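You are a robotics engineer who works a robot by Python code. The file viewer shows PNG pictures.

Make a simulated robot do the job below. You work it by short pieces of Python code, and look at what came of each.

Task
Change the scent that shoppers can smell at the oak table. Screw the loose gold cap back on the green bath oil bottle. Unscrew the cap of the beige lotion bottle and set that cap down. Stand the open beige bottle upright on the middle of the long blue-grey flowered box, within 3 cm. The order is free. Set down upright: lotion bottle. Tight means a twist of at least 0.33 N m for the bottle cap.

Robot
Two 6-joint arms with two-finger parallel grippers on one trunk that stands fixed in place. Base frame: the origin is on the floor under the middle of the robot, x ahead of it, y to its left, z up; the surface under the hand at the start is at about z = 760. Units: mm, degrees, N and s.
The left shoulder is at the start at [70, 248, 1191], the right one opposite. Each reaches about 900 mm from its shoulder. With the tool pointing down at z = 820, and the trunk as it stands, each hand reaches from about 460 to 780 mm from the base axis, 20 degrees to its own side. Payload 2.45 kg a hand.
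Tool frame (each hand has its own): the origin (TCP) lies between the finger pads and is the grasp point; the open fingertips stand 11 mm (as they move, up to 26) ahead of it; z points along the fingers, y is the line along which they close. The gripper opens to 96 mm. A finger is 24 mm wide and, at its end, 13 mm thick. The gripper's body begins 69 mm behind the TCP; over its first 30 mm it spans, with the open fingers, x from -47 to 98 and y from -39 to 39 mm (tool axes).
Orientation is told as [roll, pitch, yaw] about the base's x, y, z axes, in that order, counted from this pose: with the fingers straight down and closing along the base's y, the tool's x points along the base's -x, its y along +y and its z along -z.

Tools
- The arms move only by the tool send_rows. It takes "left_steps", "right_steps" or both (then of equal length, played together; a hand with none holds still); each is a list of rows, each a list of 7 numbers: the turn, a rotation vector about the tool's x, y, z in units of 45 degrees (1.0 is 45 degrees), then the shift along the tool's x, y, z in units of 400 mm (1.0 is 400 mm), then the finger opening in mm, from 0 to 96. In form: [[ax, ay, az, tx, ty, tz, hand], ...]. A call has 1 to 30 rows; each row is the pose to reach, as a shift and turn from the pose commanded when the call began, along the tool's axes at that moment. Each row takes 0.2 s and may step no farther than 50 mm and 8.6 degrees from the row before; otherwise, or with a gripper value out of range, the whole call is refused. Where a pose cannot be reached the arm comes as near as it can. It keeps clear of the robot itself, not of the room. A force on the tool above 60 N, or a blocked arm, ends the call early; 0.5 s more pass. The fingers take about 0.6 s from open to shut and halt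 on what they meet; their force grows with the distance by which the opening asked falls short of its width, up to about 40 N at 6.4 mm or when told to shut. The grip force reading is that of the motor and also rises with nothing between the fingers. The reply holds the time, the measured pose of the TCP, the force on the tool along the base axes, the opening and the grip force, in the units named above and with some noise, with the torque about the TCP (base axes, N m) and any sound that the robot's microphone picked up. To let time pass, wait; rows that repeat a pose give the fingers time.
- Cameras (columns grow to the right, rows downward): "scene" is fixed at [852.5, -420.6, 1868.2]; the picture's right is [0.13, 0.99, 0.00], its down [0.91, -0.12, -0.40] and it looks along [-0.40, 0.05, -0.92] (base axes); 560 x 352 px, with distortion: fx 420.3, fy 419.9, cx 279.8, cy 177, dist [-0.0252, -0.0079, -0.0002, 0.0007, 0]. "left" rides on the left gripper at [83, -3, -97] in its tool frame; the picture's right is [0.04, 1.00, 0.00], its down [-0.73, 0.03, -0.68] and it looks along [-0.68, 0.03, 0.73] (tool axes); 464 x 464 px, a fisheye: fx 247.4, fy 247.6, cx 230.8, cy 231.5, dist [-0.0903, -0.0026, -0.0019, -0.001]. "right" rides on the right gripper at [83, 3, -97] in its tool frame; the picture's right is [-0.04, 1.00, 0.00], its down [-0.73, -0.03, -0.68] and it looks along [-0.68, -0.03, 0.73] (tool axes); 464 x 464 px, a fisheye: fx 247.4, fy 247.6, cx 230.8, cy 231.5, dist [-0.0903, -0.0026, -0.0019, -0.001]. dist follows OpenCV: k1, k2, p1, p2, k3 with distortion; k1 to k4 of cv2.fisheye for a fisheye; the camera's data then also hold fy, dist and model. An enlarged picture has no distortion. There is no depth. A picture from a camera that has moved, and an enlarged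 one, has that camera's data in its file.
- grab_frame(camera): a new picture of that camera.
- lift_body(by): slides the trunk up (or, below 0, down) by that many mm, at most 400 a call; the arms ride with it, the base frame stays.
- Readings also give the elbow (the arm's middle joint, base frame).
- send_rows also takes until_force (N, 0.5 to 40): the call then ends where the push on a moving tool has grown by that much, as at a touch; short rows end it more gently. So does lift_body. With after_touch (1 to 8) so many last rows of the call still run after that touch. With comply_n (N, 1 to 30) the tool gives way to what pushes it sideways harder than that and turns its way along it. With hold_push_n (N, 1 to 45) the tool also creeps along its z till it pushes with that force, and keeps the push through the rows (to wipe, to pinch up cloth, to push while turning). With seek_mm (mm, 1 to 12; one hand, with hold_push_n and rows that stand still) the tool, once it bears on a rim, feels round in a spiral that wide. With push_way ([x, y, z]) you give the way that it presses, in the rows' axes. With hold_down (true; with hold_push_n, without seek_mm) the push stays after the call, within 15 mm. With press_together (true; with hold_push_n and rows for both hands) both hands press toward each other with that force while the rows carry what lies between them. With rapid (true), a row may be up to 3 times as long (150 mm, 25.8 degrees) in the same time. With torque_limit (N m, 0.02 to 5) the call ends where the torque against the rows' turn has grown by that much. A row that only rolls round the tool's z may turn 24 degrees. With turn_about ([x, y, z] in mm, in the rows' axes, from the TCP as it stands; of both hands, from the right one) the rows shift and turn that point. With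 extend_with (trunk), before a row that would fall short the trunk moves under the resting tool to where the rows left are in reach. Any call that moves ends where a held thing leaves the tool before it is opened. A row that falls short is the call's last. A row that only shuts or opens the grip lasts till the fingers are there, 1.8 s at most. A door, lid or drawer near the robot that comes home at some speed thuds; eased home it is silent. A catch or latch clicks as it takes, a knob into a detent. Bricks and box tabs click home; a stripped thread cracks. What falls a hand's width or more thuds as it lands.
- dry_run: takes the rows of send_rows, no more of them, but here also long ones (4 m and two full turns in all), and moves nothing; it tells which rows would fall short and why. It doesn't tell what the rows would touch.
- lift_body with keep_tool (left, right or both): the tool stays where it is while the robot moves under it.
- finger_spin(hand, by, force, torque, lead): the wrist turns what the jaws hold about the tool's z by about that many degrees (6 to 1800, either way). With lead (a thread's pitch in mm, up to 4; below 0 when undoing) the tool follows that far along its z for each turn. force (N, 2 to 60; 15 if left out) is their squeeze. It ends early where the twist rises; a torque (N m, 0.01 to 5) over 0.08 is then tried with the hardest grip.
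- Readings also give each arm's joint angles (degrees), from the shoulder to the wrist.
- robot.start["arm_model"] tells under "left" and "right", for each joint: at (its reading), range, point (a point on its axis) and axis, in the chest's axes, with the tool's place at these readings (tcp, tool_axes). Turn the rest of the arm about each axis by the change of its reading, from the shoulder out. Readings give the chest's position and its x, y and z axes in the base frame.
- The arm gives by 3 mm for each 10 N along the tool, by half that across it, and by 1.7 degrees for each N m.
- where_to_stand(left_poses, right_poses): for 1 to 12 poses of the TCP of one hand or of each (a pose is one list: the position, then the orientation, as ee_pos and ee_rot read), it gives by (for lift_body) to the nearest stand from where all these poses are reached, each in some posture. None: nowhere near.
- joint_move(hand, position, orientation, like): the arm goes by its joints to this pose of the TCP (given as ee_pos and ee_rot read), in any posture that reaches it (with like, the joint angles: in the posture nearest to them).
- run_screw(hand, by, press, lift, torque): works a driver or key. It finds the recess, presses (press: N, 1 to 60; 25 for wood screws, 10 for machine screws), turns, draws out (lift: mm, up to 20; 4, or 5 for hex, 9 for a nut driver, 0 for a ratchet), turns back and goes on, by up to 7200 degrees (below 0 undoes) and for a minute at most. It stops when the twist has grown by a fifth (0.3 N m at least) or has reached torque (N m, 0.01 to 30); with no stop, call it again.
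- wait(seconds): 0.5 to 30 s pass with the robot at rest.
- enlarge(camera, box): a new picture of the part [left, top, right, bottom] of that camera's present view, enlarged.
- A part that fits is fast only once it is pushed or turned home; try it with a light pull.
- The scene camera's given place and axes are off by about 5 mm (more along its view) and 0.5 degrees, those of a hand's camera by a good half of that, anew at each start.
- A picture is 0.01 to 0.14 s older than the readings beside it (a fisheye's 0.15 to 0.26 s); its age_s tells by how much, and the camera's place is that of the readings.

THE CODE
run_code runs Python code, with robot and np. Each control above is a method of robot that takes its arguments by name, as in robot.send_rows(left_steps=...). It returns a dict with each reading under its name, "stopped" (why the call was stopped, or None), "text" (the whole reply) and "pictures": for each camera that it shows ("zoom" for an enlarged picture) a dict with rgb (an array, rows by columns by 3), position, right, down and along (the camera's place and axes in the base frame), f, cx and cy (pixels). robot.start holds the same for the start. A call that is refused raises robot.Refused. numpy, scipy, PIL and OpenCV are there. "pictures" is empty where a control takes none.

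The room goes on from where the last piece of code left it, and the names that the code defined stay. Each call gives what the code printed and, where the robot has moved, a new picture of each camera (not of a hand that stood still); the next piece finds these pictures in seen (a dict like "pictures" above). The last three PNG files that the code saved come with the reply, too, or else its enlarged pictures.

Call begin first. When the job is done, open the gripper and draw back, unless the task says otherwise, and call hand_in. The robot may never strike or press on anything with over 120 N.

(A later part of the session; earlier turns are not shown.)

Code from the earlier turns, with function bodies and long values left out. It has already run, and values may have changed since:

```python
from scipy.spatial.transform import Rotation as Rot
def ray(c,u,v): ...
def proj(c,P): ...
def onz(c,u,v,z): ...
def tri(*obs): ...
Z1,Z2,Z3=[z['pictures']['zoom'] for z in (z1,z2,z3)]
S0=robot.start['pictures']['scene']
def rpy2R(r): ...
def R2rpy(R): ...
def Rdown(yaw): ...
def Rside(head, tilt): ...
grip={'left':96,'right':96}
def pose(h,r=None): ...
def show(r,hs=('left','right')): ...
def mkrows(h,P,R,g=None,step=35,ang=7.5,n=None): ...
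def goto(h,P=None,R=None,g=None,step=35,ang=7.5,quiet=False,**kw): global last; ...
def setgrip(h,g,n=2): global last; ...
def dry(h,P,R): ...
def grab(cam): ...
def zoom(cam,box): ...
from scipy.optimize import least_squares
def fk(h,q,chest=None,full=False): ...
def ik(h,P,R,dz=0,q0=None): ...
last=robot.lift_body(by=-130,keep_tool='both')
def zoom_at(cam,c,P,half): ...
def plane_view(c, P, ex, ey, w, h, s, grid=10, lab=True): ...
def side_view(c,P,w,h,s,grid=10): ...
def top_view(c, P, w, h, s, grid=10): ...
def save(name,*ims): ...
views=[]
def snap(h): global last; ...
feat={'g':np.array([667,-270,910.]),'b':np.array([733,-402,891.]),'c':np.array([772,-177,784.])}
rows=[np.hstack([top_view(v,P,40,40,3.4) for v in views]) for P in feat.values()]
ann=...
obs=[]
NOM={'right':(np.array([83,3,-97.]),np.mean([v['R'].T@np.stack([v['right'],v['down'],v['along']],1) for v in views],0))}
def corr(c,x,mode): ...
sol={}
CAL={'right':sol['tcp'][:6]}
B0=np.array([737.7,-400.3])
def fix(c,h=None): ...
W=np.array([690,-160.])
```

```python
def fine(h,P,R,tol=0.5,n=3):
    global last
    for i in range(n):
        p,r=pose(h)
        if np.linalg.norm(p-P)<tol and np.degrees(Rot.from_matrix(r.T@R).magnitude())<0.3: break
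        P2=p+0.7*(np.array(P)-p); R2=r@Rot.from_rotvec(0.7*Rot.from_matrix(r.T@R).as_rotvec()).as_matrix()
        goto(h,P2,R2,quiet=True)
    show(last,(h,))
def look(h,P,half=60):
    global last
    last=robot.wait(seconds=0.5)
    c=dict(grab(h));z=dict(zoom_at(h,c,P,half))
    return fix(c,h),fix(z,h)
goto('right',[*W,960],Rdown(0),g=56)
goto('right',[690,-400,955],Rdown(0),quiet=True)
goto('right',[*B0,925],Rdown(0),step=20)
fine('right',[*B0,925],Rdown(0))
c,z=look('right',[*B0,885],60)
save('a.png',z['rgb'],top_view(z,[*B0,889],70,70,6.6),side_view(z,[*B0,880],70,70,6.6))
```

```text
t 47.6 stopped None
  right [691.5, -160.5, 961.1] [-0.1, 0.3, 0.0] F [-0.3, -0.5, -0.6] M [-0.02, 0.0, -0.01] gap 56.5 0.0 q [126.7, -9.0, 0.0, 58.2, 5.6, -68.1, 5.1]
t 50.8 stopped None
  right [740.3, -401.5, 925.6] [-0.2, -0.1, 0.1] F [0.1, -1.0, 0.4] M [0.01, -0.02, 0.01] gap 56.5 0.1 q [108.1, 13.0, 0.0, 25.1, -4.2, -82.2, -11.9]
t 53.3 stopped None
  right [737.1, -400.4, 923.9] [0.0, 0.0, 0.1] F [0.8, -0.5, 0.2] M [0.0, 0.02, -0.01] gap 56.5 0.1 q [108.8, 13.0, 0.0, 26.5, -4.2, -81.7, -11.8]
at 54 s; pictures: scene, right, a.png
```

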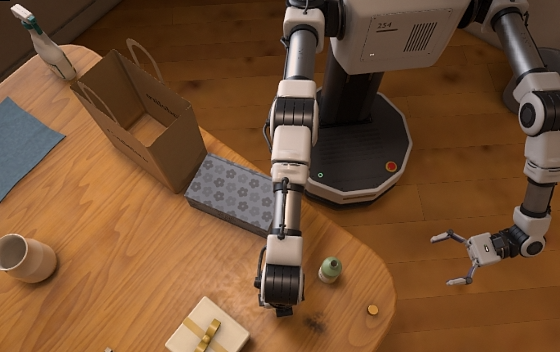

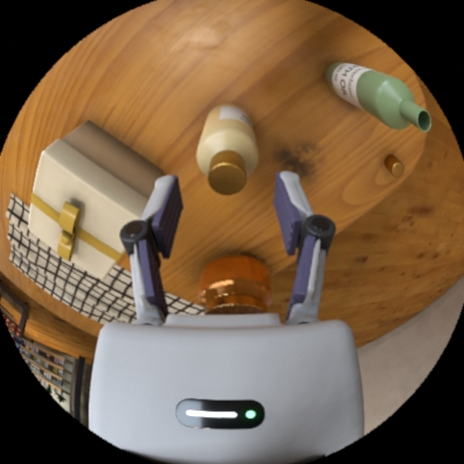

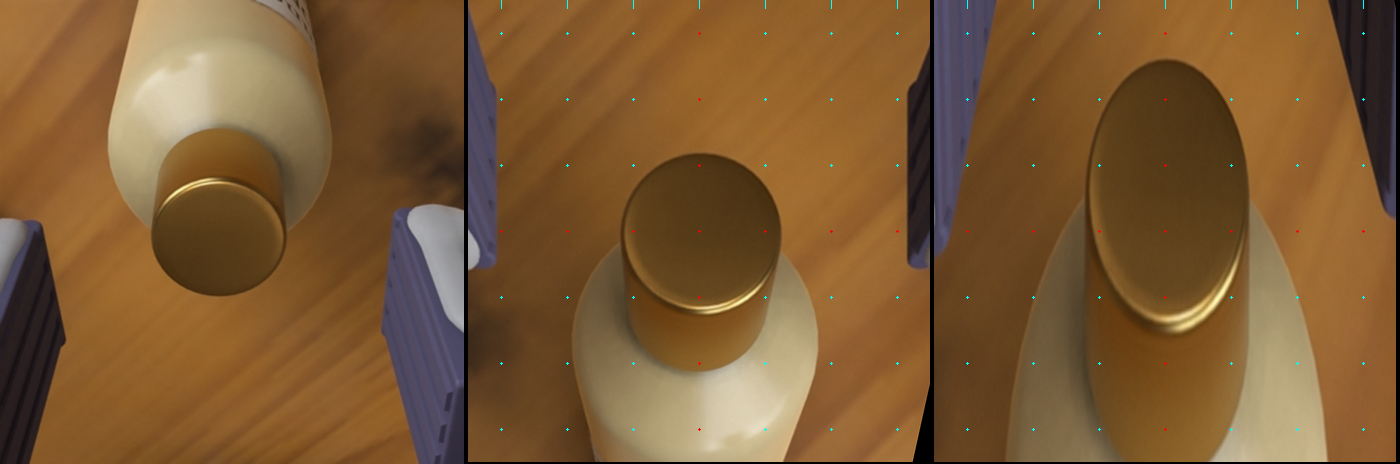

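```python
goto('right',[737.6,-400.5,897],Rdown(0),g=40,step=10)
fine('right',[737.6,-400.5,897],Rdown(0))
setgrip('right',29,1)
setgrip('right',15,3)
c,z=look('right',[*B0,885],60)
Bz=zoom('left',[200,60,260,120])
```

```text
t 54.9 stopped None
  right [738.0, -400.5, 898.1] [0.0, -0.3, 0.0] F [0.5, -1.4, 1.2] M [0.01, -0.02, 0.0] gap 40.0 0.0 q [108.3, 13.2, 0.0, 30.5, -4.1, -76.8, -11.8]
t 56.5 stopped None
  right [736.9, -400.5, 898.4] [-0.2, 0.0, 0.1] F [0.8, -0.1, -0.6] M [-0.02, -0.01, -0.01] gap 40.0 0.0 q [108.2, 13.2, 0.0, 30.2, -4.4, -77.3, -11.7]
t 57.1 stopped None
  right [736.6, -401.5, 898.5] [-0.1, 0.1, 0.1] F [0.1, 0.5, -0.8] M [0.04, -0.01, -0.03] gap 29.3 0.2 q [107.9, 13.2, 0.0, 29.6, -4.4, -77.7, -11.8]
t 58.1 stopped None
  right [736.4, -401.1, 898.8] [-0.2, 0.1, 0.1] F [1.3, 0.6, -0.4] M [-0.08, -0.04, 0.0] gap 25.1 35.9 q [108.0, 13.2, 0.0, 29.9, -4.5, -77.5, -11.8]
at 59 s; pictures: scene, right, 098_zoom.png, 099_zoom.png
```

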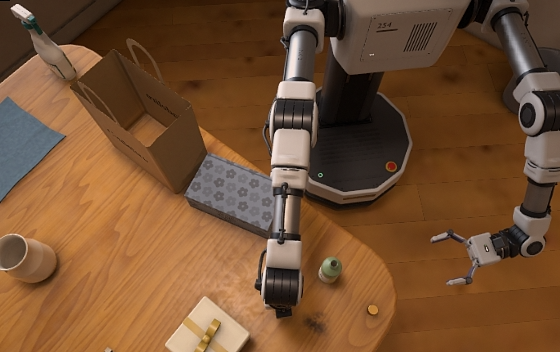

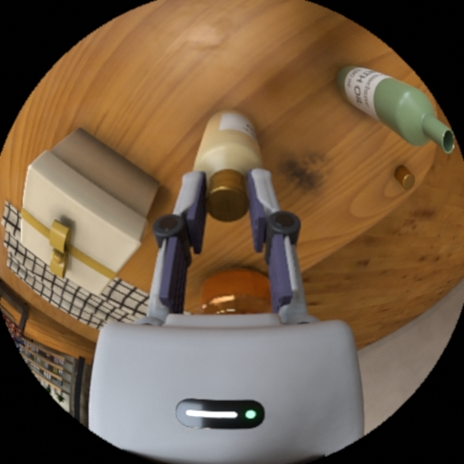

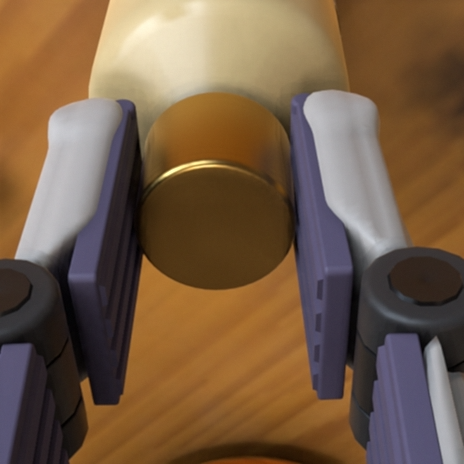

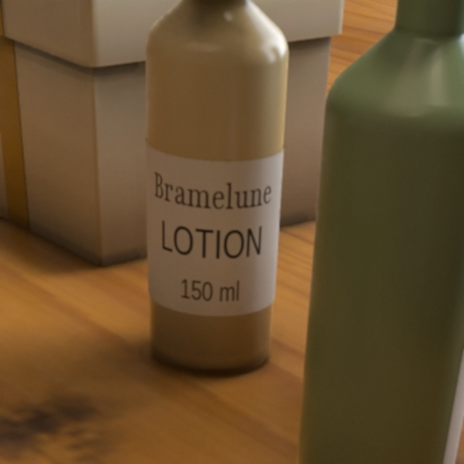

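```python
goto('right',[737,-400.5,915],Rdown(0),step=8)
last=robot.wait(seconds=1);show(last,('right',))
goto('right',[737,-395,932],Rdown(0),step=10)
dry('right',[748,-300,932],Rdown(0));dry('right',[748,-235,932],Rdown(0))
```

```text
t 59.7 stopped None
  right [737.4, -400.4, 912.9] [-0.1, 0.1, 0.2] F [-0.4, 1.0, -0.7] M [0.0, 0.02, -0.02] gap 27.1 0.1 q [108.3, 13.1, 0.0, 27.4, -4.3, -80.3, -11.9]
t 60.8 stopped None
  right [737.5, -399.0, 916.8] [-0.1, 0.0, 0.2] F [0.1, 1.3, 4.4] M [0.06, 0.04, 0.01] gap 15.5 0.6 q [108.3, 13.1, 0.0, 27.3, -4.2, -80.4, -11.9]
t 61.4 stopped stopped in row 2 (right hand): the held thing left the tool; the commanded pose is now the measured one
  right [737.8, -400.7, 915.4] [0.0, 0.2, 0.2] F [1.1, 1.6, 1.1] M [0.04, 0.03, 0.01] gap 15.4 0.1 q [108.0, 13.0, 0.0, 26.6, -4.1, -81.0, -11.9]
every row is in reach
every row is in reach
at 61 s; pictures: scene, right
```

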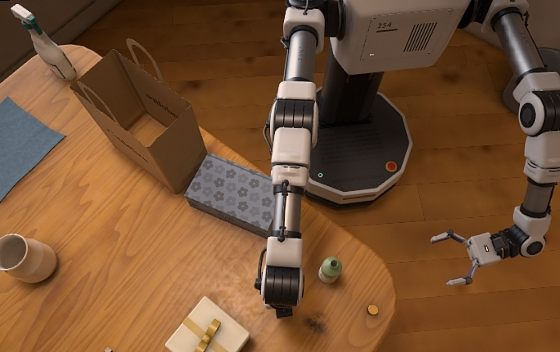

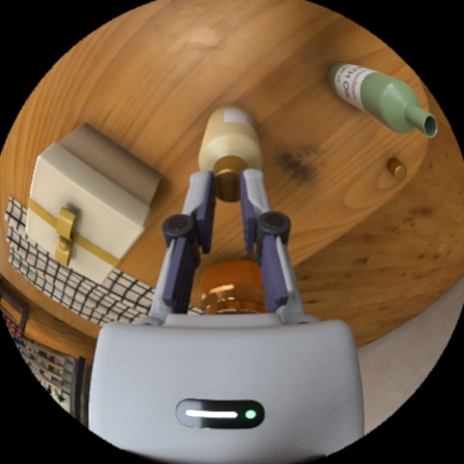

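```python
print(grip); print(last['text'])
goto('right',[737.5,-400.5,928],Rdown(0),step=8)
setgrip('right',50,2)
c,z=look('right',[*B0,885],60)
Bz=zoom('left',[195,50,260,115])
save('a.png',z['rgb'],top_view(z,[*B0,889],70,70,6.6),Bz['rgb'])
```

```text
{'left': 96, 'right': 15}
time_s: 61.4
left_ee_pos: [690.2, 10.7, 851.1]
left_ee_rot: [0.9, 82.1, 95.9]
left_ft_force: [-0.3, 0.3, -0.1]
left_moment: [-0.04, 0.01, -0.04]
left_finger_gap: 96.2
left_gripper_force: 0.1
left_joint angles: [100.8, -3.5, 0.0, 61.0, 92.0, -79.0, 40.1]
left_elbow: [444.8, 225.1, 1101.4]
right_ee_pos: [737.8, -400.7, 915.4]
right_ee_rot: [0.0, 0.2, 0.2]
right_ft_force: [1.1, 1.6, 1.1]
right_moment: [0.04, 0.03, 0.01]
right_finger_gap: 15.4
right_gripper_force: 0.1
right_joint angles: [108.0, 13.0, 0.0, 26.6, -4.1, -81.0, -11.9]
right_elbow: [430.1, -331.1, 1143.5]
right joints allow a turn about the tool's z of: [180.0, -160.0]
trunk travel left (down, up): [-545.0, 295.0]
chest position: [5.3, -0.1, 1060.6]
chest axes: [[1.0, -0.0001, -0.0055], [0.0001, 1.0, 0.0009], [0.0055, -0.0009, 1.0]]
stopped in row 2 (right hand): the held thing left the tool; the commanded pose is now the measured one
t 62.4 stopped None
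  right [736.7, -399.6, 927.7] [0.0, 0.0, 0.1] F [-0.3, 0.8, 0.8] M [0.02, 0.01, -0.01] gap 15.4 0.0 q [109.7, 13.1, 0.0, 27.8, -4.4, -81.0, -11.8]
t 63.1 stopped None
  right [736.9, -400.4, 927.7] [0.1, 0.1, 0.1] F [0.2, 0.2, 0.7] M [0.0, -0.01, 0.0] gap 50.7 0.5 q [109.1, 13.0, 0.0, 26.6, -4.2, -81.8, -11.9]
at 64 s; pictures: scene, right, a.png
```

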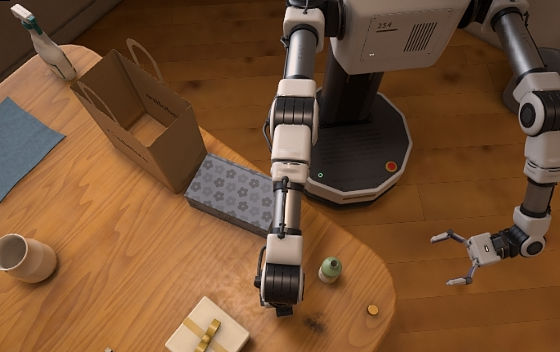

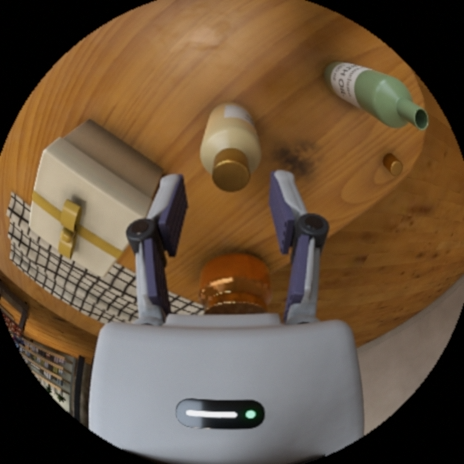

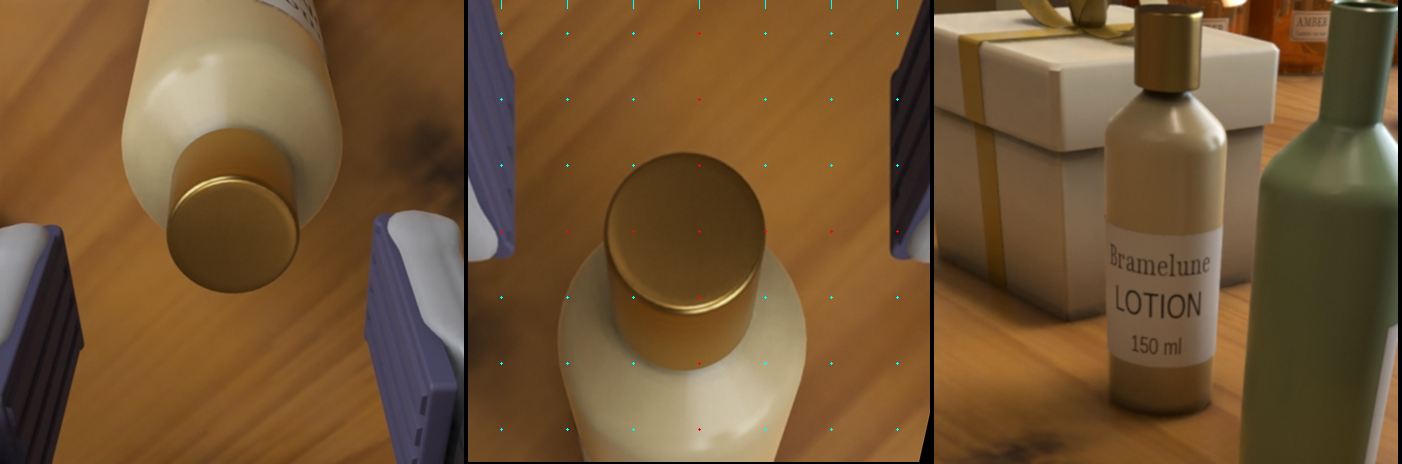

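```python
B1=np.array([737.8,-398.3])
goto('right',[*B1,897],Rdown(0),g=40,step=10)
fine('right',[*B1,897],Rdown(0),tol=0.8)
setgrip('right',30,1)
setgrip('right',0,3)
last=robot.wait(seconds=1);show(last,('right',))
for dz in (3,3,4):
    last=robot.send_rows(right_steps=[[0,0,0,0,0,-dz/400,0]]*3);show(last,('right',))
    if last['stopped'] or last['right_gripper_force']<10: break
```

```text
t 64.8 stopped None
  right [737.9, -398.0, 896.2] [-0.3, -0.2, -0.4] F [-0.2, -0.5, -0.8] M [0.0, 0.0, 0.01] gap 40.6 0.1 q [108.3, 12.9, 0.0, 30.7, -4.4, -76.7, -10.9]
t 66.4 stopped None
  right [735.7, -397.6, 895.9] [0.1, -0.2, 0.1] F [-0.2, -0.5, 0.0] M [-0.01, -0.01, 0.01] gap 40.6 0.0 q [108.5, 13.1, 0.0, 31.1, -4.0, -76.6, -11.7]
t 67.0 stopped None
  right [735.9, -397.8, 895.7] [-0.2, 0.0, 0.1] F [0.5, -0.3, -0.1] M [-0.02, -0.01, 0.01] gap 30.4 0.3 q [108.3, 13.0, 0.0, 30.8, -4.4, -76.8, -11.5]
t 68.0 stopped None
  right [736.1, -397.5, 895.7] [-0.2, 0.1, 0.2] F [0.1, -0.2, 1.4] M [-0.03, -0.02, 0.02] gap 24.7 39.9 q [108.1, 13.0, 0.0, 30.3, -4.3, -77.1, -11.6]
t 69.0 stopped None
  right [736.1, -397.5, 895.7] [-0.2, 0.1, 0.2] F [0.1, -0.2, 0.6] M [0.01, -0.03, 0.02] gap 24.7 39.7 q [108.1, 13.0, 0.0, 30.3, -4.3, -77.1, -11.6]
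t 69.9 stopped None
  right [736.6, -399.6, 898.9] [-0.2, 0.1, 0.1] F [-0.1, -0.8, -2.5] M [0.02, 0.01, -0.03] gap 24.7 40.3 q [108.2, 13.0, 0.0, 29.9, -4.3, -77.5, -11.6]
t 70.7 stopped None
  right [736.8, -399.6, 902.7] [-0.2, 0.1, 0.2] F [-0.9, -0.6, -1.5] M [0.0, 0.01, 0.01] gap 24.7 39.9 q [108.2, 13.0, 0.0, 29.4, -4.3, -78.1, -11.6]
t 71.4 stopped None
  right [738.4, -397.9, 906.1] [-0.2, 0.1, 0.1] F [0.3, -0.5, -2.4] M [-0.01, 0.0, -0.02] gap 24.7 39.6 q [108.4, 13.0, 0.0, 29.0, -4.3, -78.7, -11.6]
at 71 s; pictures: scene, right
```

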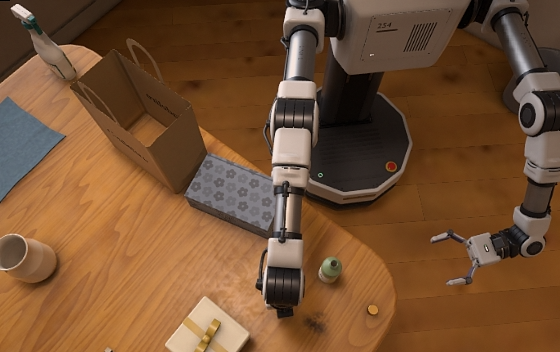

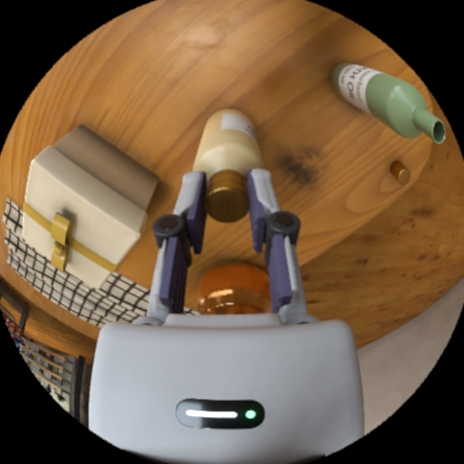

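```python
def held(h): return last[h+'_gripper_force']>15 and not last['stopped']
for P in [(746,-335,908),(746,-250,908),(720,-190,908),(*W,908)]:
    goto('right',P,Rdown(0),step=12)
    if not held('right'): break
else:
    goto('right',[*W,890],Rdown(0),step=1.5,until_force=2.5)
    last=robot.wait(seconds=1);show(last,('right',))
    dry('left',[*W,815],Rside(-82,5))
```

```text
t 73.1 stopped None
  right [745.1, -334.7, 908.0] [0.3, 0.2, 0.2] F [-0.4, -0.9, -2.3] M [0.02, -0.01, 0.02] gap 24.7 39.6 q [109.7, 7.6, 0.0, 32.1, -2.4, -77.4, -6.8]
t 76.1 stopped None
  right [746.6, -251.9, 909.3] [0.1, -0.3, -0.2] F [-0.3, 0.1, -1.9] M [0.0, -0.01, 0.0] gap 24.7 39.8 q [111.7, 0.2, 0.0, 36.7, 0.0, -74.5, 0.1]
t 77.9 stopped None
  right [720.2, -189.2, 907.0] [-0.5, 0.3, -0.4] F [0.2, -0.1, -1.5] M [-0.01, 0.0, -0.01] gap 24.7 39.9 q [117.6, -5.8, 0.0, 49.8, 2.4, -67.7, 4.6]
t 80.1 stopped None
  right [689.2, -160.6, 909.2] [0.0, -0.3, 0.3] F [-0.4, 0.0, -1.4] M [0.02, 0.0, 0.01] gap 24.7 40.4 q [123.6, -9.3, 0.0, 61.8, 5.7, -61.0, 4.8]
t 82.7 stopped stopped in row 10 (right hand): the force on the tool changed by as much as was asked; the commanded pose now lies on the row's line, as far along as the tool got
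  right [690.7, -158.0, 896.5] [-0.1, -0.3, 0.3] F [-0.3, 0.0, -0.2] M [0.06, 0.02, -0.01] gap 24.7 39.9 q [122.5, -9.4, 0.0, 61.8, 5.7, -59.9, 5.0]
t 83.7 stopped None
  right [690.8, -158.5, 896.5] [0.0, -0.3, 0.3] F [0.7, 0.5, -0.3] M [0.05, 0.02, 0.0] gap 24.7 39.9 q [122.5, -9.3, 0.0, 61.8, 5.7, -59.9, 4.9]
every row is in reach
at 84 s; pictures: scene, right
```

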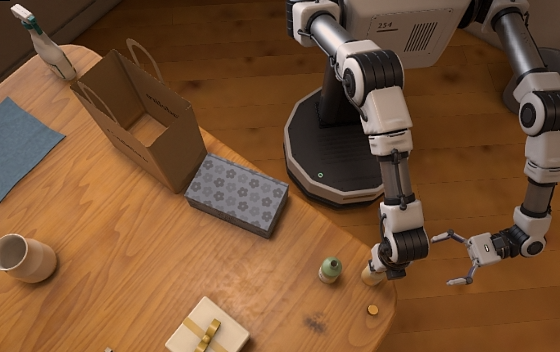

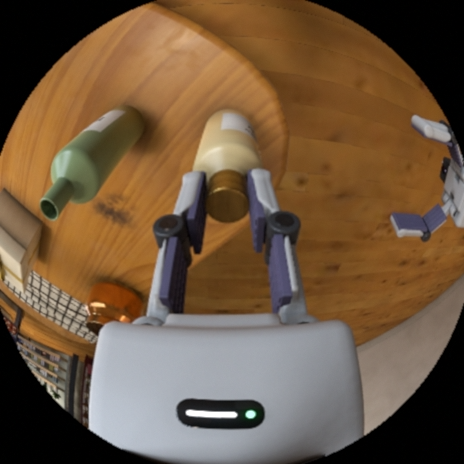

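```python
RL=Rside(-82,5)
BW=np.array([692.3,-159.3])
PL=np.array([*BW,812.])
goto('left',PL-RL[:,2]*130,RL,step=20)
goto('left',PL-RL[:,2]*60,RL,step=12)
fine('left',PL-RL[:,2]*60,RL,tol=1)
c,z=look('left',[*BW,830],110)
save('a.png',z['rgb'],side_view(z,[*BW,835],130,170,4))
```

```text
t 84.8 stopped None
  left [674.0, -31.4, 823.0] [-2.2, 85.2, 95.6] F [0.7, 0.1, -0.7] M [0.0, 0.01, -0.05] gap 96.2 0.1 q [98.2, -8.1, 0.0, 64.0, 101.2, -78.1, 33.4]
t 86.4 stopped None
  left [685.8, -100.0, 817.9] [-0.2, 85.1, 97.9] F [0.6, -0.2, -0.3] M [-0.02, -0.02, 0.04] gap 96.2 0.1 q [94.5, -14.4, 0.0, 54.8, 105.3, -72.9, 38.1]
t 87.8 stopped None
  left [683.8, -100.5, 816.8] [2.2, 84.8, 100.2] F [0.0, 0.3, -0.3] M [0.01, 0.01, 0.0] gap 96.2 0.1 q [94.5, -14.4, 0.0, 54.7, 104.9, -72.8, 38.5]
at 88 s; pictures: scene, left, a.png
```

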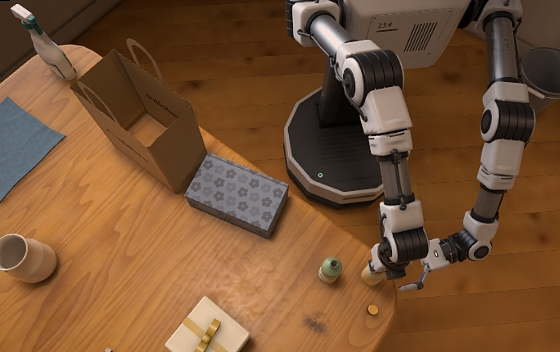

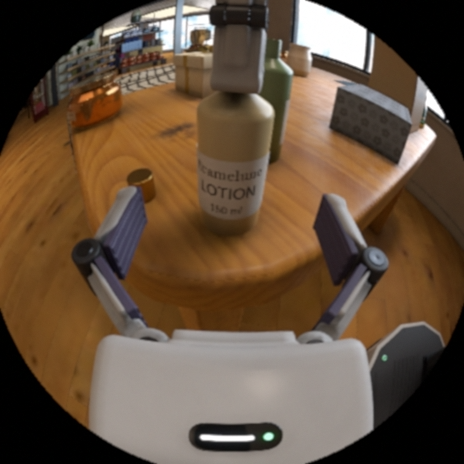

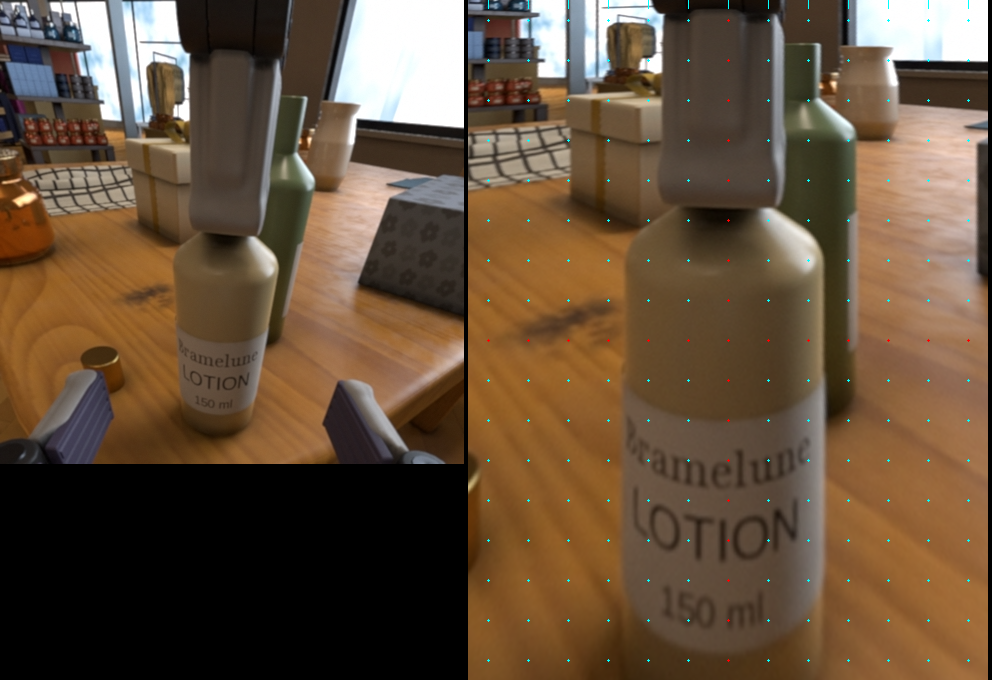

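```python
PL=np.array([692.8,-159.3,812.])
goto('left',PL,RL,g=80,step=8,until_force=5)
fine('left',PL,RL,tol=0.8)
setgrip('left',56,2)
setgrip('left',46,2)
setgrip('left',0,3)
last=robot.wait(seconds=1);show(last)
```

```text
t 91.2 stopped None
  left [693.3, -159.9, 811.5] [2.9, 84.7, 100.8] F [-0.3, 0.4, 0.7] M [-0.01, 0.0, -0.02] gap 79.9 0.1 q [88.7, -18.9, 0.0, 41.3, 104.7, -66.7, 45.5]
t 93.0 stopped None
  left [693.0, -159.6, 811.8] [-0.4, 85.3, 97.5] F [0.7, 0.3, 0.1] M [0.01, 0.01, 0.02] gap 79.9 0.0 q [88.6, -18.9, 0.0, 41.6, 105.3, -67.1, 44.6]
t 93.8 stopped None
  left [693.2, -159.3, 811.9] [-1.3, 84.8, 96.5] F [-0.7, 0.1, -0.5] M [0.02, 0.02, -0.04] gap 55.8 0.0 q [89.0, -18.9, 0.0, 42.0, 105.0, -66.8, 44.7]
t 94.6 stopped None
  left [693.1, -159.6, 812.1] [-0.8, 84.8, 97.1] F [-0.3, 1.3, -1.3] M [0.01, 0.0, 0.0] gap 46.3 1.3 q [89.1, -18.9, 0.0, 42.1, 105.0, -66.8, 44.7]
t 95.6 stopped None
  left [693.0, -159.5, 812.1] [0.3, 85.0, 98.2] F [-2.1, 2.7, 1.5] M [-0.05, 0.03, 0.02] gap 46.3 37.0 q [88.9, -18.9, 0.0, 42.0, 105.1, -66.9, 44.7]
t 96.6 stopped None
  left [693.0, -159.5, 812.1] [0.3, 85.0, 98.2] F [-2.1, 2.2, 0.4] M [-0.06, 0.0, 0.01] gap 46.3 36.9 q [88.9, -18.9, 0.0, 42.0, 105.1, -66.9, 44.7]
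  right [690.1, -159.7, 896.2] [0.1, -0.1, 0.1] F [1.3, -2.6, -1.5] M [-0.23, -0.1, -0.05] gap 24.7 39.4 q [122.3, -9.3, 0.0, 61.4, 5.6, -60.2, 5.0]
at 97 s; pictures: scene, left
```

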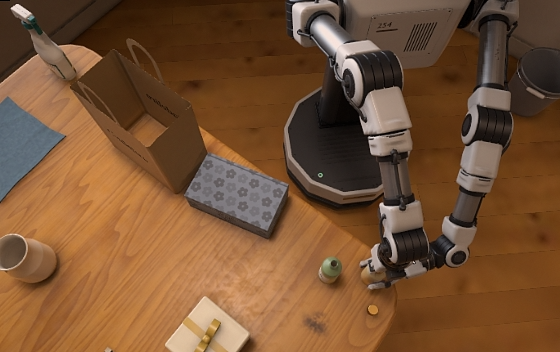

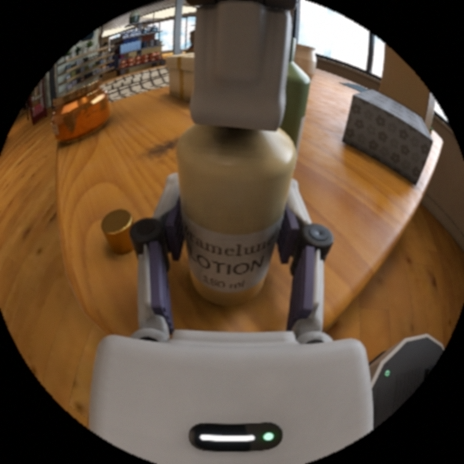

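```python
setgrip('right',36,2)
last=robot.wait(seconds=0.5);show(last)
c,z=look('right',[*BW,885],50)
save('a.png',top_view(z,[*BW,889],50,50,8))
```

```text
t 97.4 stopped None
  right [689.5, -159.7, 896.2] [0.1, -0.1, 0.1] F [0.3, -1.1, -0.5] M [0.0, -0.01, -0.01] gap 35.8 0.0 q [122.3, -9.3, 0.0, 61.6, 5.7, -60.2, 5.0]
t 97.9 stopped None
  left [693.1, -159.9, 812.2] [0.3, 84.9, 98.2] F [1.5, 1.2, 2.5] M [-0.03, 0.02, 0.04] gap 46.3 37.0 q [88.9, -18.9, 0.0, 41.7, 104.9, -66.8, 45.0]
  right [689.5, -159.7, 896.2] [0.2, 0.0, 0.1] F [0.4, 0.5, -0.2] M [0.0, 0.01, -0.03] gap 35.8 0.0 q [122.3, -9.3, 0.0, 61.6, 5.7, -60.2, 4.9]
at 98 s; pictures: scene, right, a.png
```

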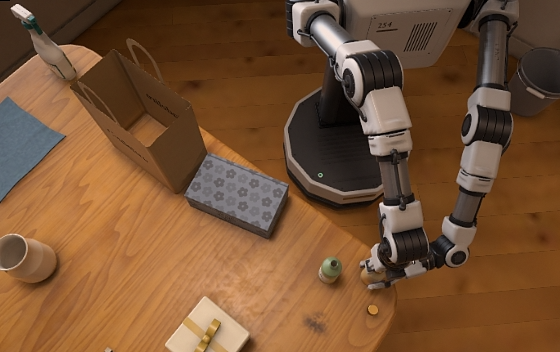

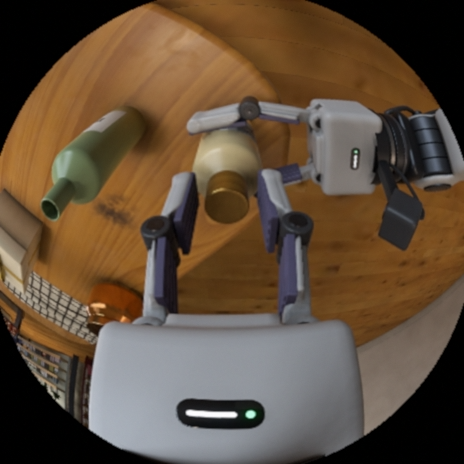

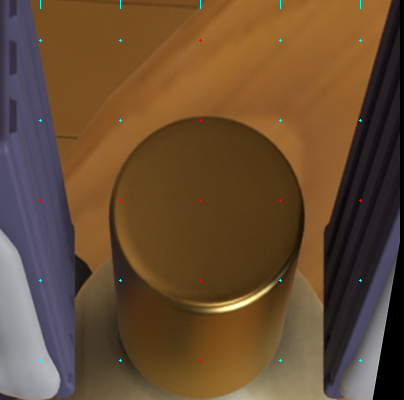

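```python
fine('right',[690.7,-160.1,896.2],Rdown(0),tol=0.5)
last=robot.finger_spin(hand='right',by=-90,force=40,torque=1.5,lead=-3)
print(last['text'])
```

```text
t 99.7 stopped None
  right [690.9, -161.1, 895.8] [0.2, 0.0, 0.1] F [0.6, -0.2, 0.0] M [-0.02, 0.02, 0.0] gap 35.8 0.0 q [122.2, -9.1, 0.0, 61.5, 5.6, -60.2, 4.9]
time_s: 106.3
left_ee_pos: [692.9, -159.7, 812.2]
left_ee_rot: [0.7, 84.9, 98.5]
left_ft_force: [-0.2, 0.3, 2.1]
left_mean force: [-0.27, 0.52, 0.97]
left_moment: [-0.03, 0.04, 0.0]
left_finger_gap: 46.3
left_gripper_force: 36.7
left_joint angles: [88.9, -18.9, 0.0, 41.8, 104.9, -66.9, 45.0]
left_elbow: [425.8, 126.0, 1024.9]
right_ee_pos: [690.4, -160.4, 897.7]
right_ee_rot: [0.1, 0.4, 89.5]
right_ft_force: [-0.4, 0.4, 0.8]
right_mean force: [0.21, -0.3, 0.09]
right_moment: [-0.03, -0.01, 0.01]
right_finger_gap: 38.0
right_gripper_force: 0.2
right_joint angles: [122.0, -9.2, 0.0, 60.7, 5.2, -60.9, -84.3]
right_elbow: [401.3, -187.6, 1228.4]
trunk travel left (down, up): [-545.0, 295.0]
chest position: [4.8, -0.7, 1060.6]
chest axes: [[1.0, 0.0, -0.0049], [0.0, 1.0, 0.0004], [0.0049, -0.0004, 1.0]]
fingers rolled: -90.0
strokes: 2
at 106 s; pictures: scene, right
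```

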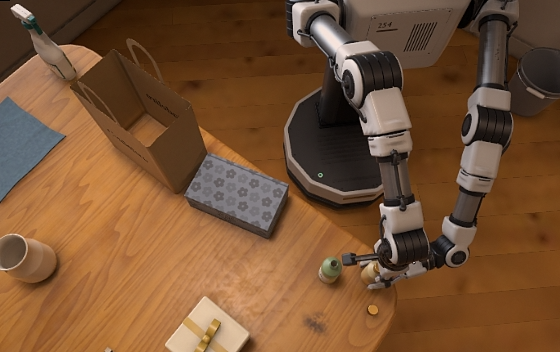

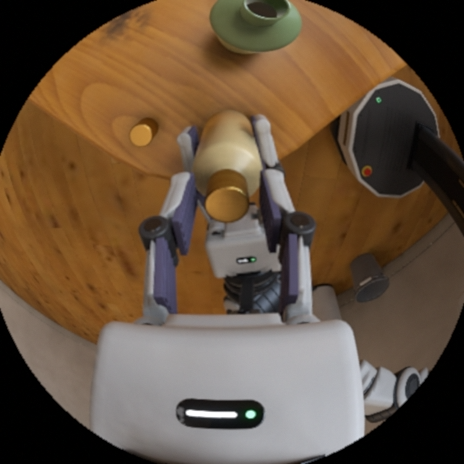

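```python
grip['right']=38
za=zoom('left',[170,20,310,160])
goto('right',[690.6,-160.2,897.2],Rdown(0))
last=robot.finger_spin(hand='right',by=-720,force=30,torque=1.0,lead=-3)
print(last['text'])
zb=zoom('left',[170,20,310,160])
save('a.png',za['rgb'],zb['rgb'])
```

```text
t 109.1 stopped None
  right [692.0, -160.3, 896.8] [0.4, 0.2, 0.5] F [0.3, -0.3, 0.2] M [-0.04, 0.02, 0.02] gap 38.0 0.1 q [121.9, -9.0, 0.0, 60.6, 5.9, -60.9, 4.4]
time_s: 129.2
left_ee_pos: [692.7, -159.8, 812.3]
left_ee_rot: [2.7, 85.0, 100.6]
left_ft_force: [0.0, 0.2, 0.7]
left_moment: [-0.06, -0.02, -0.04]
left_finger_gap: 46.3
left_gripper_force: 37.1
left_joint angles: [88.7, -18.9, 0.0, 41.5, 104.8, -66.9, 45.3]
left_elbow: [427.3, 127.7, 1025.3]
right_ee_pos: [693.3, -161.1, 904.8]
right_ee_rot: [-0.3, -0.4, 150.5]
right_ft_force: [-0.2, 0.2, 0.9]
right_moment: [0.01, -0.02, -0.01]
right_finger_gap: 25.8
right_gripper_force: 40.1
right_joint angles: [122.4, -9.0, 0.0, 60.0, 5.9, -62.0, -145.7]
right_elbow: [400.6, -189.4, 1233.3]
trunk travel left (down, up): [-545.0, 295.0]
chest position: [5.0, -0.8, 1060.6]
chest axes: [[1.0, 0.0, -0.005], [0.0, 1.0, 0.0005], [0.005, -0.0005, 1.0]]
fingers rolled: -330.0
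strokes: 3
stopped: it has come off its thread and is still held
at 129 s; pictures: scene, right, a.png
```

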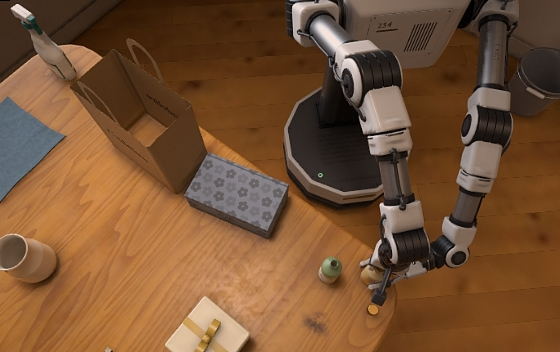

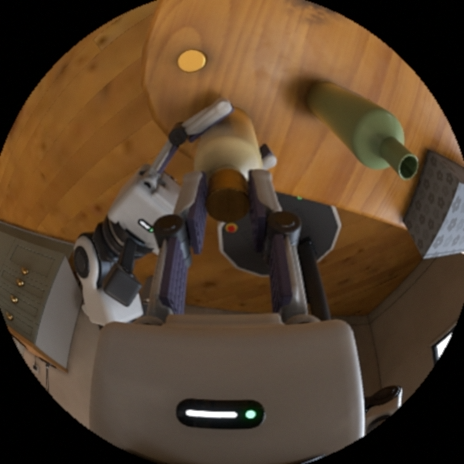

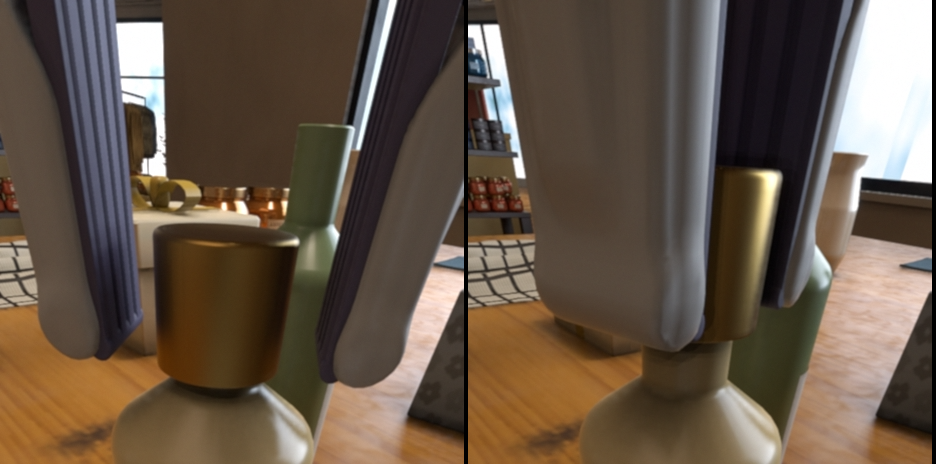

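```python
grip['right']=0
p,R=pose('right')
goto('right',[692,-160.5,935],Rdown(150),step=3,until_force=6)
zb=zoom('left',[170,0,310,140])
save('a.png',zb['rgb'])
show(last)
```

```text
t 131.8 stopped None
  right [691.4, -159.9, 935.3] [-0.1, 0.2, 150.1] F [-0.4, -0.1, -0.1] M [0.02, 0.03, 0.01] gap 25.8 39.9 q [125.2, -9.2, 0.0, 59.9, 5.6, -64.6, -145.0]
t 131.8 stopped None
  left [692.7, -159.8, 812.3] [2.6, 84.9, 100.4] F [-0.3, 0.3, 0.9] M [0.0, -0.04, -0.02] gap 46.3 36.6 q [88.7, -18.9, 0.0, 41.4, 104.8, -66.9, 45.3]
  right [691.4, -159.9, 935.3] [-0.1, 0.2, 150.1] F [-0.4, -0.1, -0.1] M [0.02, 0.03, 0.01] gap 25.8 39.9 q [125.2, -9.2, 0.0, 59.9, 5.6, -64.6, -145.0]
at 132 s; pictures: scene, right, a.png
```

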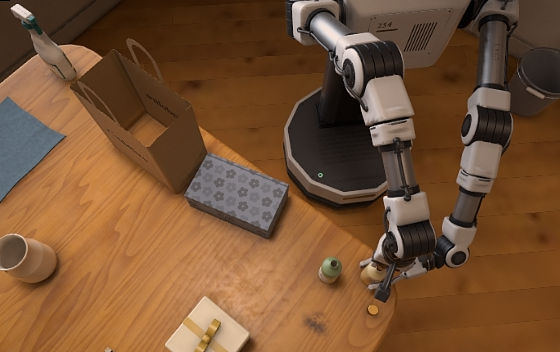

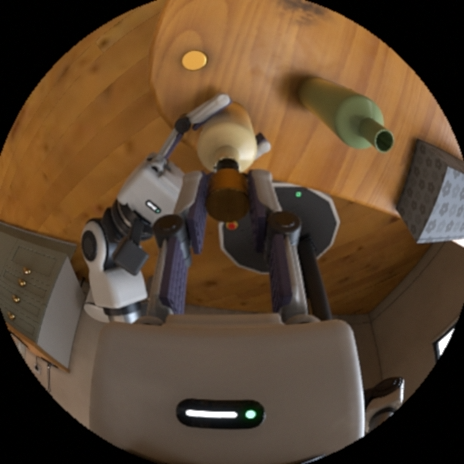

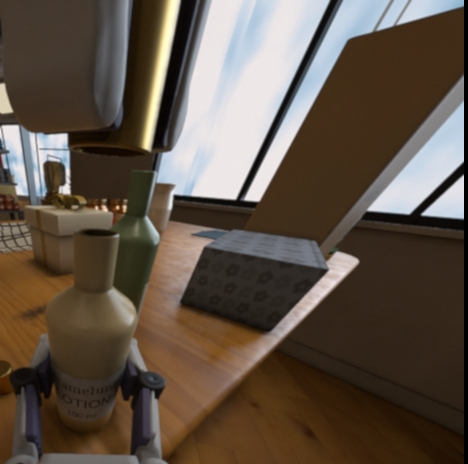

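```python
print('gift',[onz(S0,*p,850).round(0) for p in [(204,297),(250,333),(165,345)]])
goto('right',[692,-165,975],Rdown(150),step=15)
goto('right',[680,-330,975],Rdown(0),step=15)
goto('right',[650,-450,950],Rdown(0),step=20)
```

```text
gift [array([ 693., -580.,  850.]), array([ 787., -481.,  850.]), array([ 788., -675.,  850.])]
t 132.8 stopped None
  right [691.2, -164.5, 975.5] [0.1, -0.2, 150.2] F [0.0, -0.8, 0.1] M [-0.01, 0.02, 0.04] gap 25.8 39.9 q [127.3, -8.5, 0.0, 56.9, 5.4, -70.2, -145.2]
t 138.2 stopped None
  right [680.9, -330.2, 975.1] [-0.2, -0.3, -0.1] F [-0.1, -0.3, -0.7] M [-0.01, 0.02, 0.0] gap 25.8 39.6 q [129.8, 8.3, 0.0, 62.1, -6.0, -67.0, -4.0]
t 140.1 stopped None
  right [649.7, -449.3, 949.0] [0.1, 0.2, -0.2] F [-0.1, -0.3, -0.7] M [-0.01, -0.01, -0.04] gap 25.8 39.1 q [130.4, 21.7, 0.0, 64.0, -15.3, -65.0, -10.2]
at 140 s; pictures: scene, right
```

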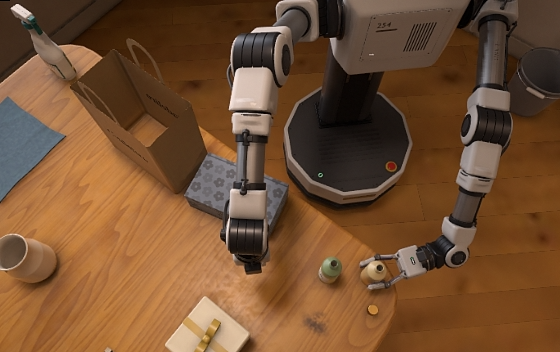

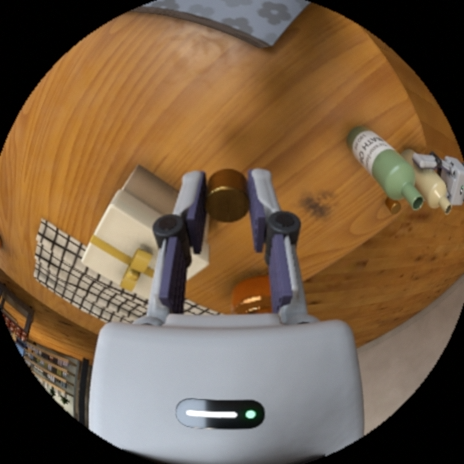

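```python
goto('right',[660,-455,805],Rdown(0),step=15)
if held('right'):
    goto('right',[660,-455,782],Rdown(0),step=1.5,until_force=2)
    setgrip('right',42,2)
    goto('right',[660,-455,850],Rdown(0),step=12)
```

```text
t 142.7 stopped None
  right [660.4, -455.4, 804.7] [0.1, 0.2, -0.2] F [0.3, 0.6, 0.2] M [0.01, -0.01, 0.02] gap 25.8 40.3 q [115.1, 21.9, 0.0, 61.6, -11.5, -52.4, -12.9]
t 145.9 stopped stopped in row 14 (right hand): the force on the tool changed by as much as was asked; the commanded pose now lies on the row's line, as far along as the tool got
  right [660.2, -453.7, 788.5] [0.0, -0.3, 0.5] F [0.6, -0.7, 0.5] M [0.01, 0.02, 0.02] gap 25.8 39.9 q [113.6, 21.9, 0.0, 61.9, -10.9, -50.2, -13.7]
t 146.7 stopped None
  right [660.6, -453.5, 788.0] [0.1, -0.2, 0.5] F [0.5, -0.9, -0.4] M [-0.04, 0.01, -0.01] gap 42.4 0.1 q [113.4, 21.9, 0.0, 61.6, -10.8, -50.4, -13.8]
t 148.4 stopped None
  right [659.4, -455.7, 849.7] [-0.2, -0.2, -0.2] F [-0.9, -0.8, 1.1] M [0.04, 0.0, -0.01] gap 42.4 0.1 q [120.3, 22.2, 0.0, 63.2, -13.6, -55.5, -11.6]
at 148 s; pictures: scene, right
```

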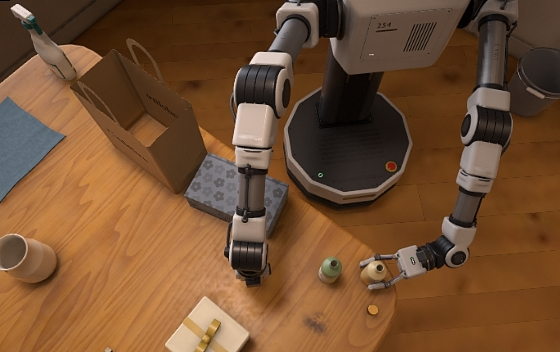

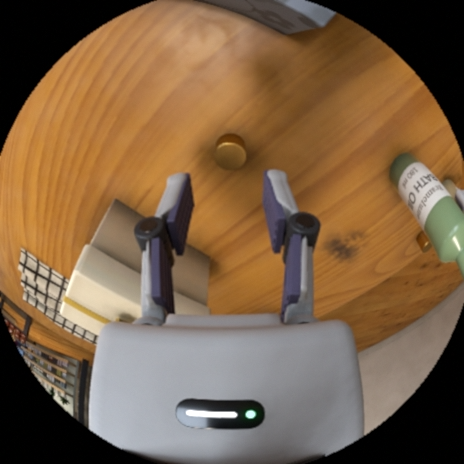

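```python
goto('right',[660,-420,980],Rdown(0),g=70,step=30)
BC=np.array([422,-480,830.])
save('a.png',top_view(Z2,BC,320,340,1.4,20),top_view(fix(views[3]),BC,320,340,1.4,20),top_view(fix(views[2]),BC,320,340,1.4,20))
save('b.png',views[3]['rgb'],views[2]['rgb'],views[7]['rgb'])
for dz in (-130,-50,0,50):
  for zz in (930,980):
    q,e=ik('right',np.array([422,-480,zz]),Rdown(-30),dz)
    pts=fk('right',q,np.array(robot.start['chest position'])+[0,0,dz],True)
    print(dz,zz,q,e,'elbow',pts[3].round(0),'wrist',pts[5].round(0))
```

```text
t 149.9 stopped None
  right [660.4, -421.0, 981.5] [-0.3, 0.2, -0.1] F [0.3, 0.4, -0.7] M [0.01, -0.01, -0.02] gap 70.8 0.1 q [131.4, 17.9, 0.0, 61.3, -12.9, -69.0, -8.9]
-130 930 [168.  57.   0. 115. -64. -66.  53.] 0.0 elbow [ 144. -564. 1254.] wrist [ 421. -478. 1138.]
-130 980 [170.  51.   0. 111. -56. -69.  47.] 6.0 elbow [ 142. -541. 1288.] wrist [ 430. -477. 1184.]
-50 930 [157.  60.   0. 116. -73. -56.  57.] 0.0 elbow [ 173. -575. 1301.] wrist [ 422. -481. 1137.]
-50 980 [164.  59.   0. 115. -68. -63.  54.] 0.0 elbow [ 154. -571. 1318.] wrist [ 423. -483. 1185.]
0 930 [148.  58.   0. 115. -77. -48.  59.] 0.0 elbow [ 203. -568. 1343.] wrist [ 424. -480. 1140.]
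0 980 [157.  60.   0. 116. -73. -56.  57.] 0.0 elbow [ 173. -575. 1351.] wrist [ 422. -481. 1187.]
50 930 [138.  55.   0. 113. -79. -38.  62.] 0.0 elbow [ 238. -557. 1380.] wrist [ 424. -481. 1140.]
50 980 [148.  58.   0. 115. -77. -48.  59.] 0.0 elbow [ 203. -568. 1393.] wrist [ 424. -480. 1190.]
at 150 s; pictures: scene, right, a.png, b.png
```

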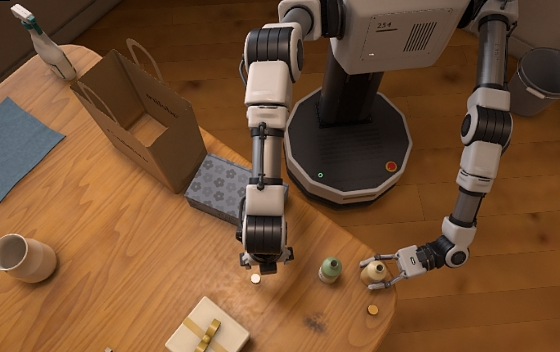

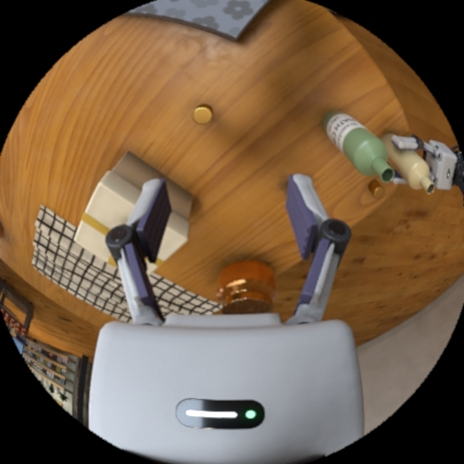

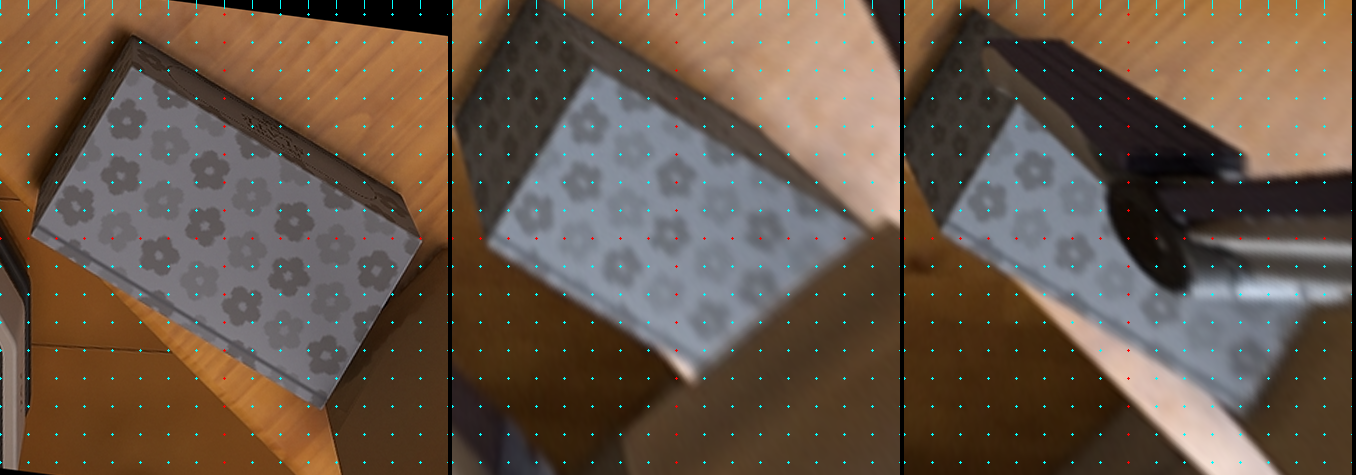

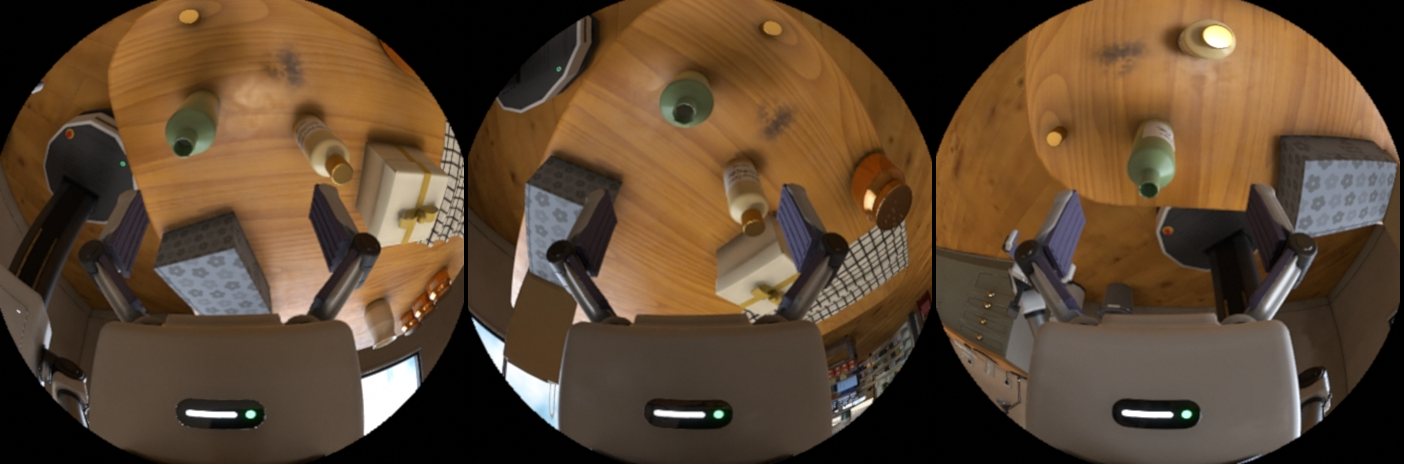

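```python
setgrip('left',56,2)
setgrip('left',80,1)
goto('left',PL-RL[:,2]*150+[0,0,10],RL,step=12)
BW=np.array([691.2,-160.2])
goto('right',[*BW,975],Rdown(-30),g=70,step=25)
goto('right',[*BW,925],Rdown(-30),step=15)
c,z=look('right',[*BW,880],60)
save('a.png',z['rgb'],top_view(z,[*BW,887],70,70,6.6))
```

```text
t 150.7 stopped None
  left [692.7, -160.0, 812.3] [3.2, 84.8, 101.1] F [-0.3, 0.3, -0.2] M [0.01, -0.03, 0.0] gap 55.5 0.1 q [88.8, -18.8, 0.0, 41.6, 104.8, -66.9, 45.4]
t 151.5 stopped None
  left [692.7, -159.8, 812.4] [3.7, 84.8, 101.6] F [-0.3, -0.9, 0.7] M [-0.03, 0.02, 0.0] gap 79.6 0.0 q [88.8, -18.8, 0.0, 41.6, 104.7, -66.9, 45.4]
t 154.6 stopped None
  left [671.3, -10.4, 833.7] [-1.8, 84.9, 96.3] F [-0.7, 0.1, 0.0] M [0.01, 0.0, 0.0] gap 79.6 0.1 q [100.6, -6.0, 0.0, 67.5, 99.6, -79.1, 32.5]
t 157.9 stopped None
  right [691.5, -159.8, 974.9] [0.2, 0.3, -29.8] F [-0.2, -0.1, -0.4] M [0.02, 0.03, 0.02] gap 70.8 0.0 q [127.4, -8.8, 0.0, 56.9, 6.0, -70.1, 34.8]
t 159.1 stopped None
  right [690.3, -160.6, 924.7] [-0.4, -0.2, -30.2] F [0.3, -0.6, 0.6] M [0.0, 0.0, 0.02] gap 70.8 0.0 q [124.4, -9.2, 0.0, 60.5, 5.4, -63.4, 35.5]
at 160 s; pictures: scene, right, left, a.png
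```

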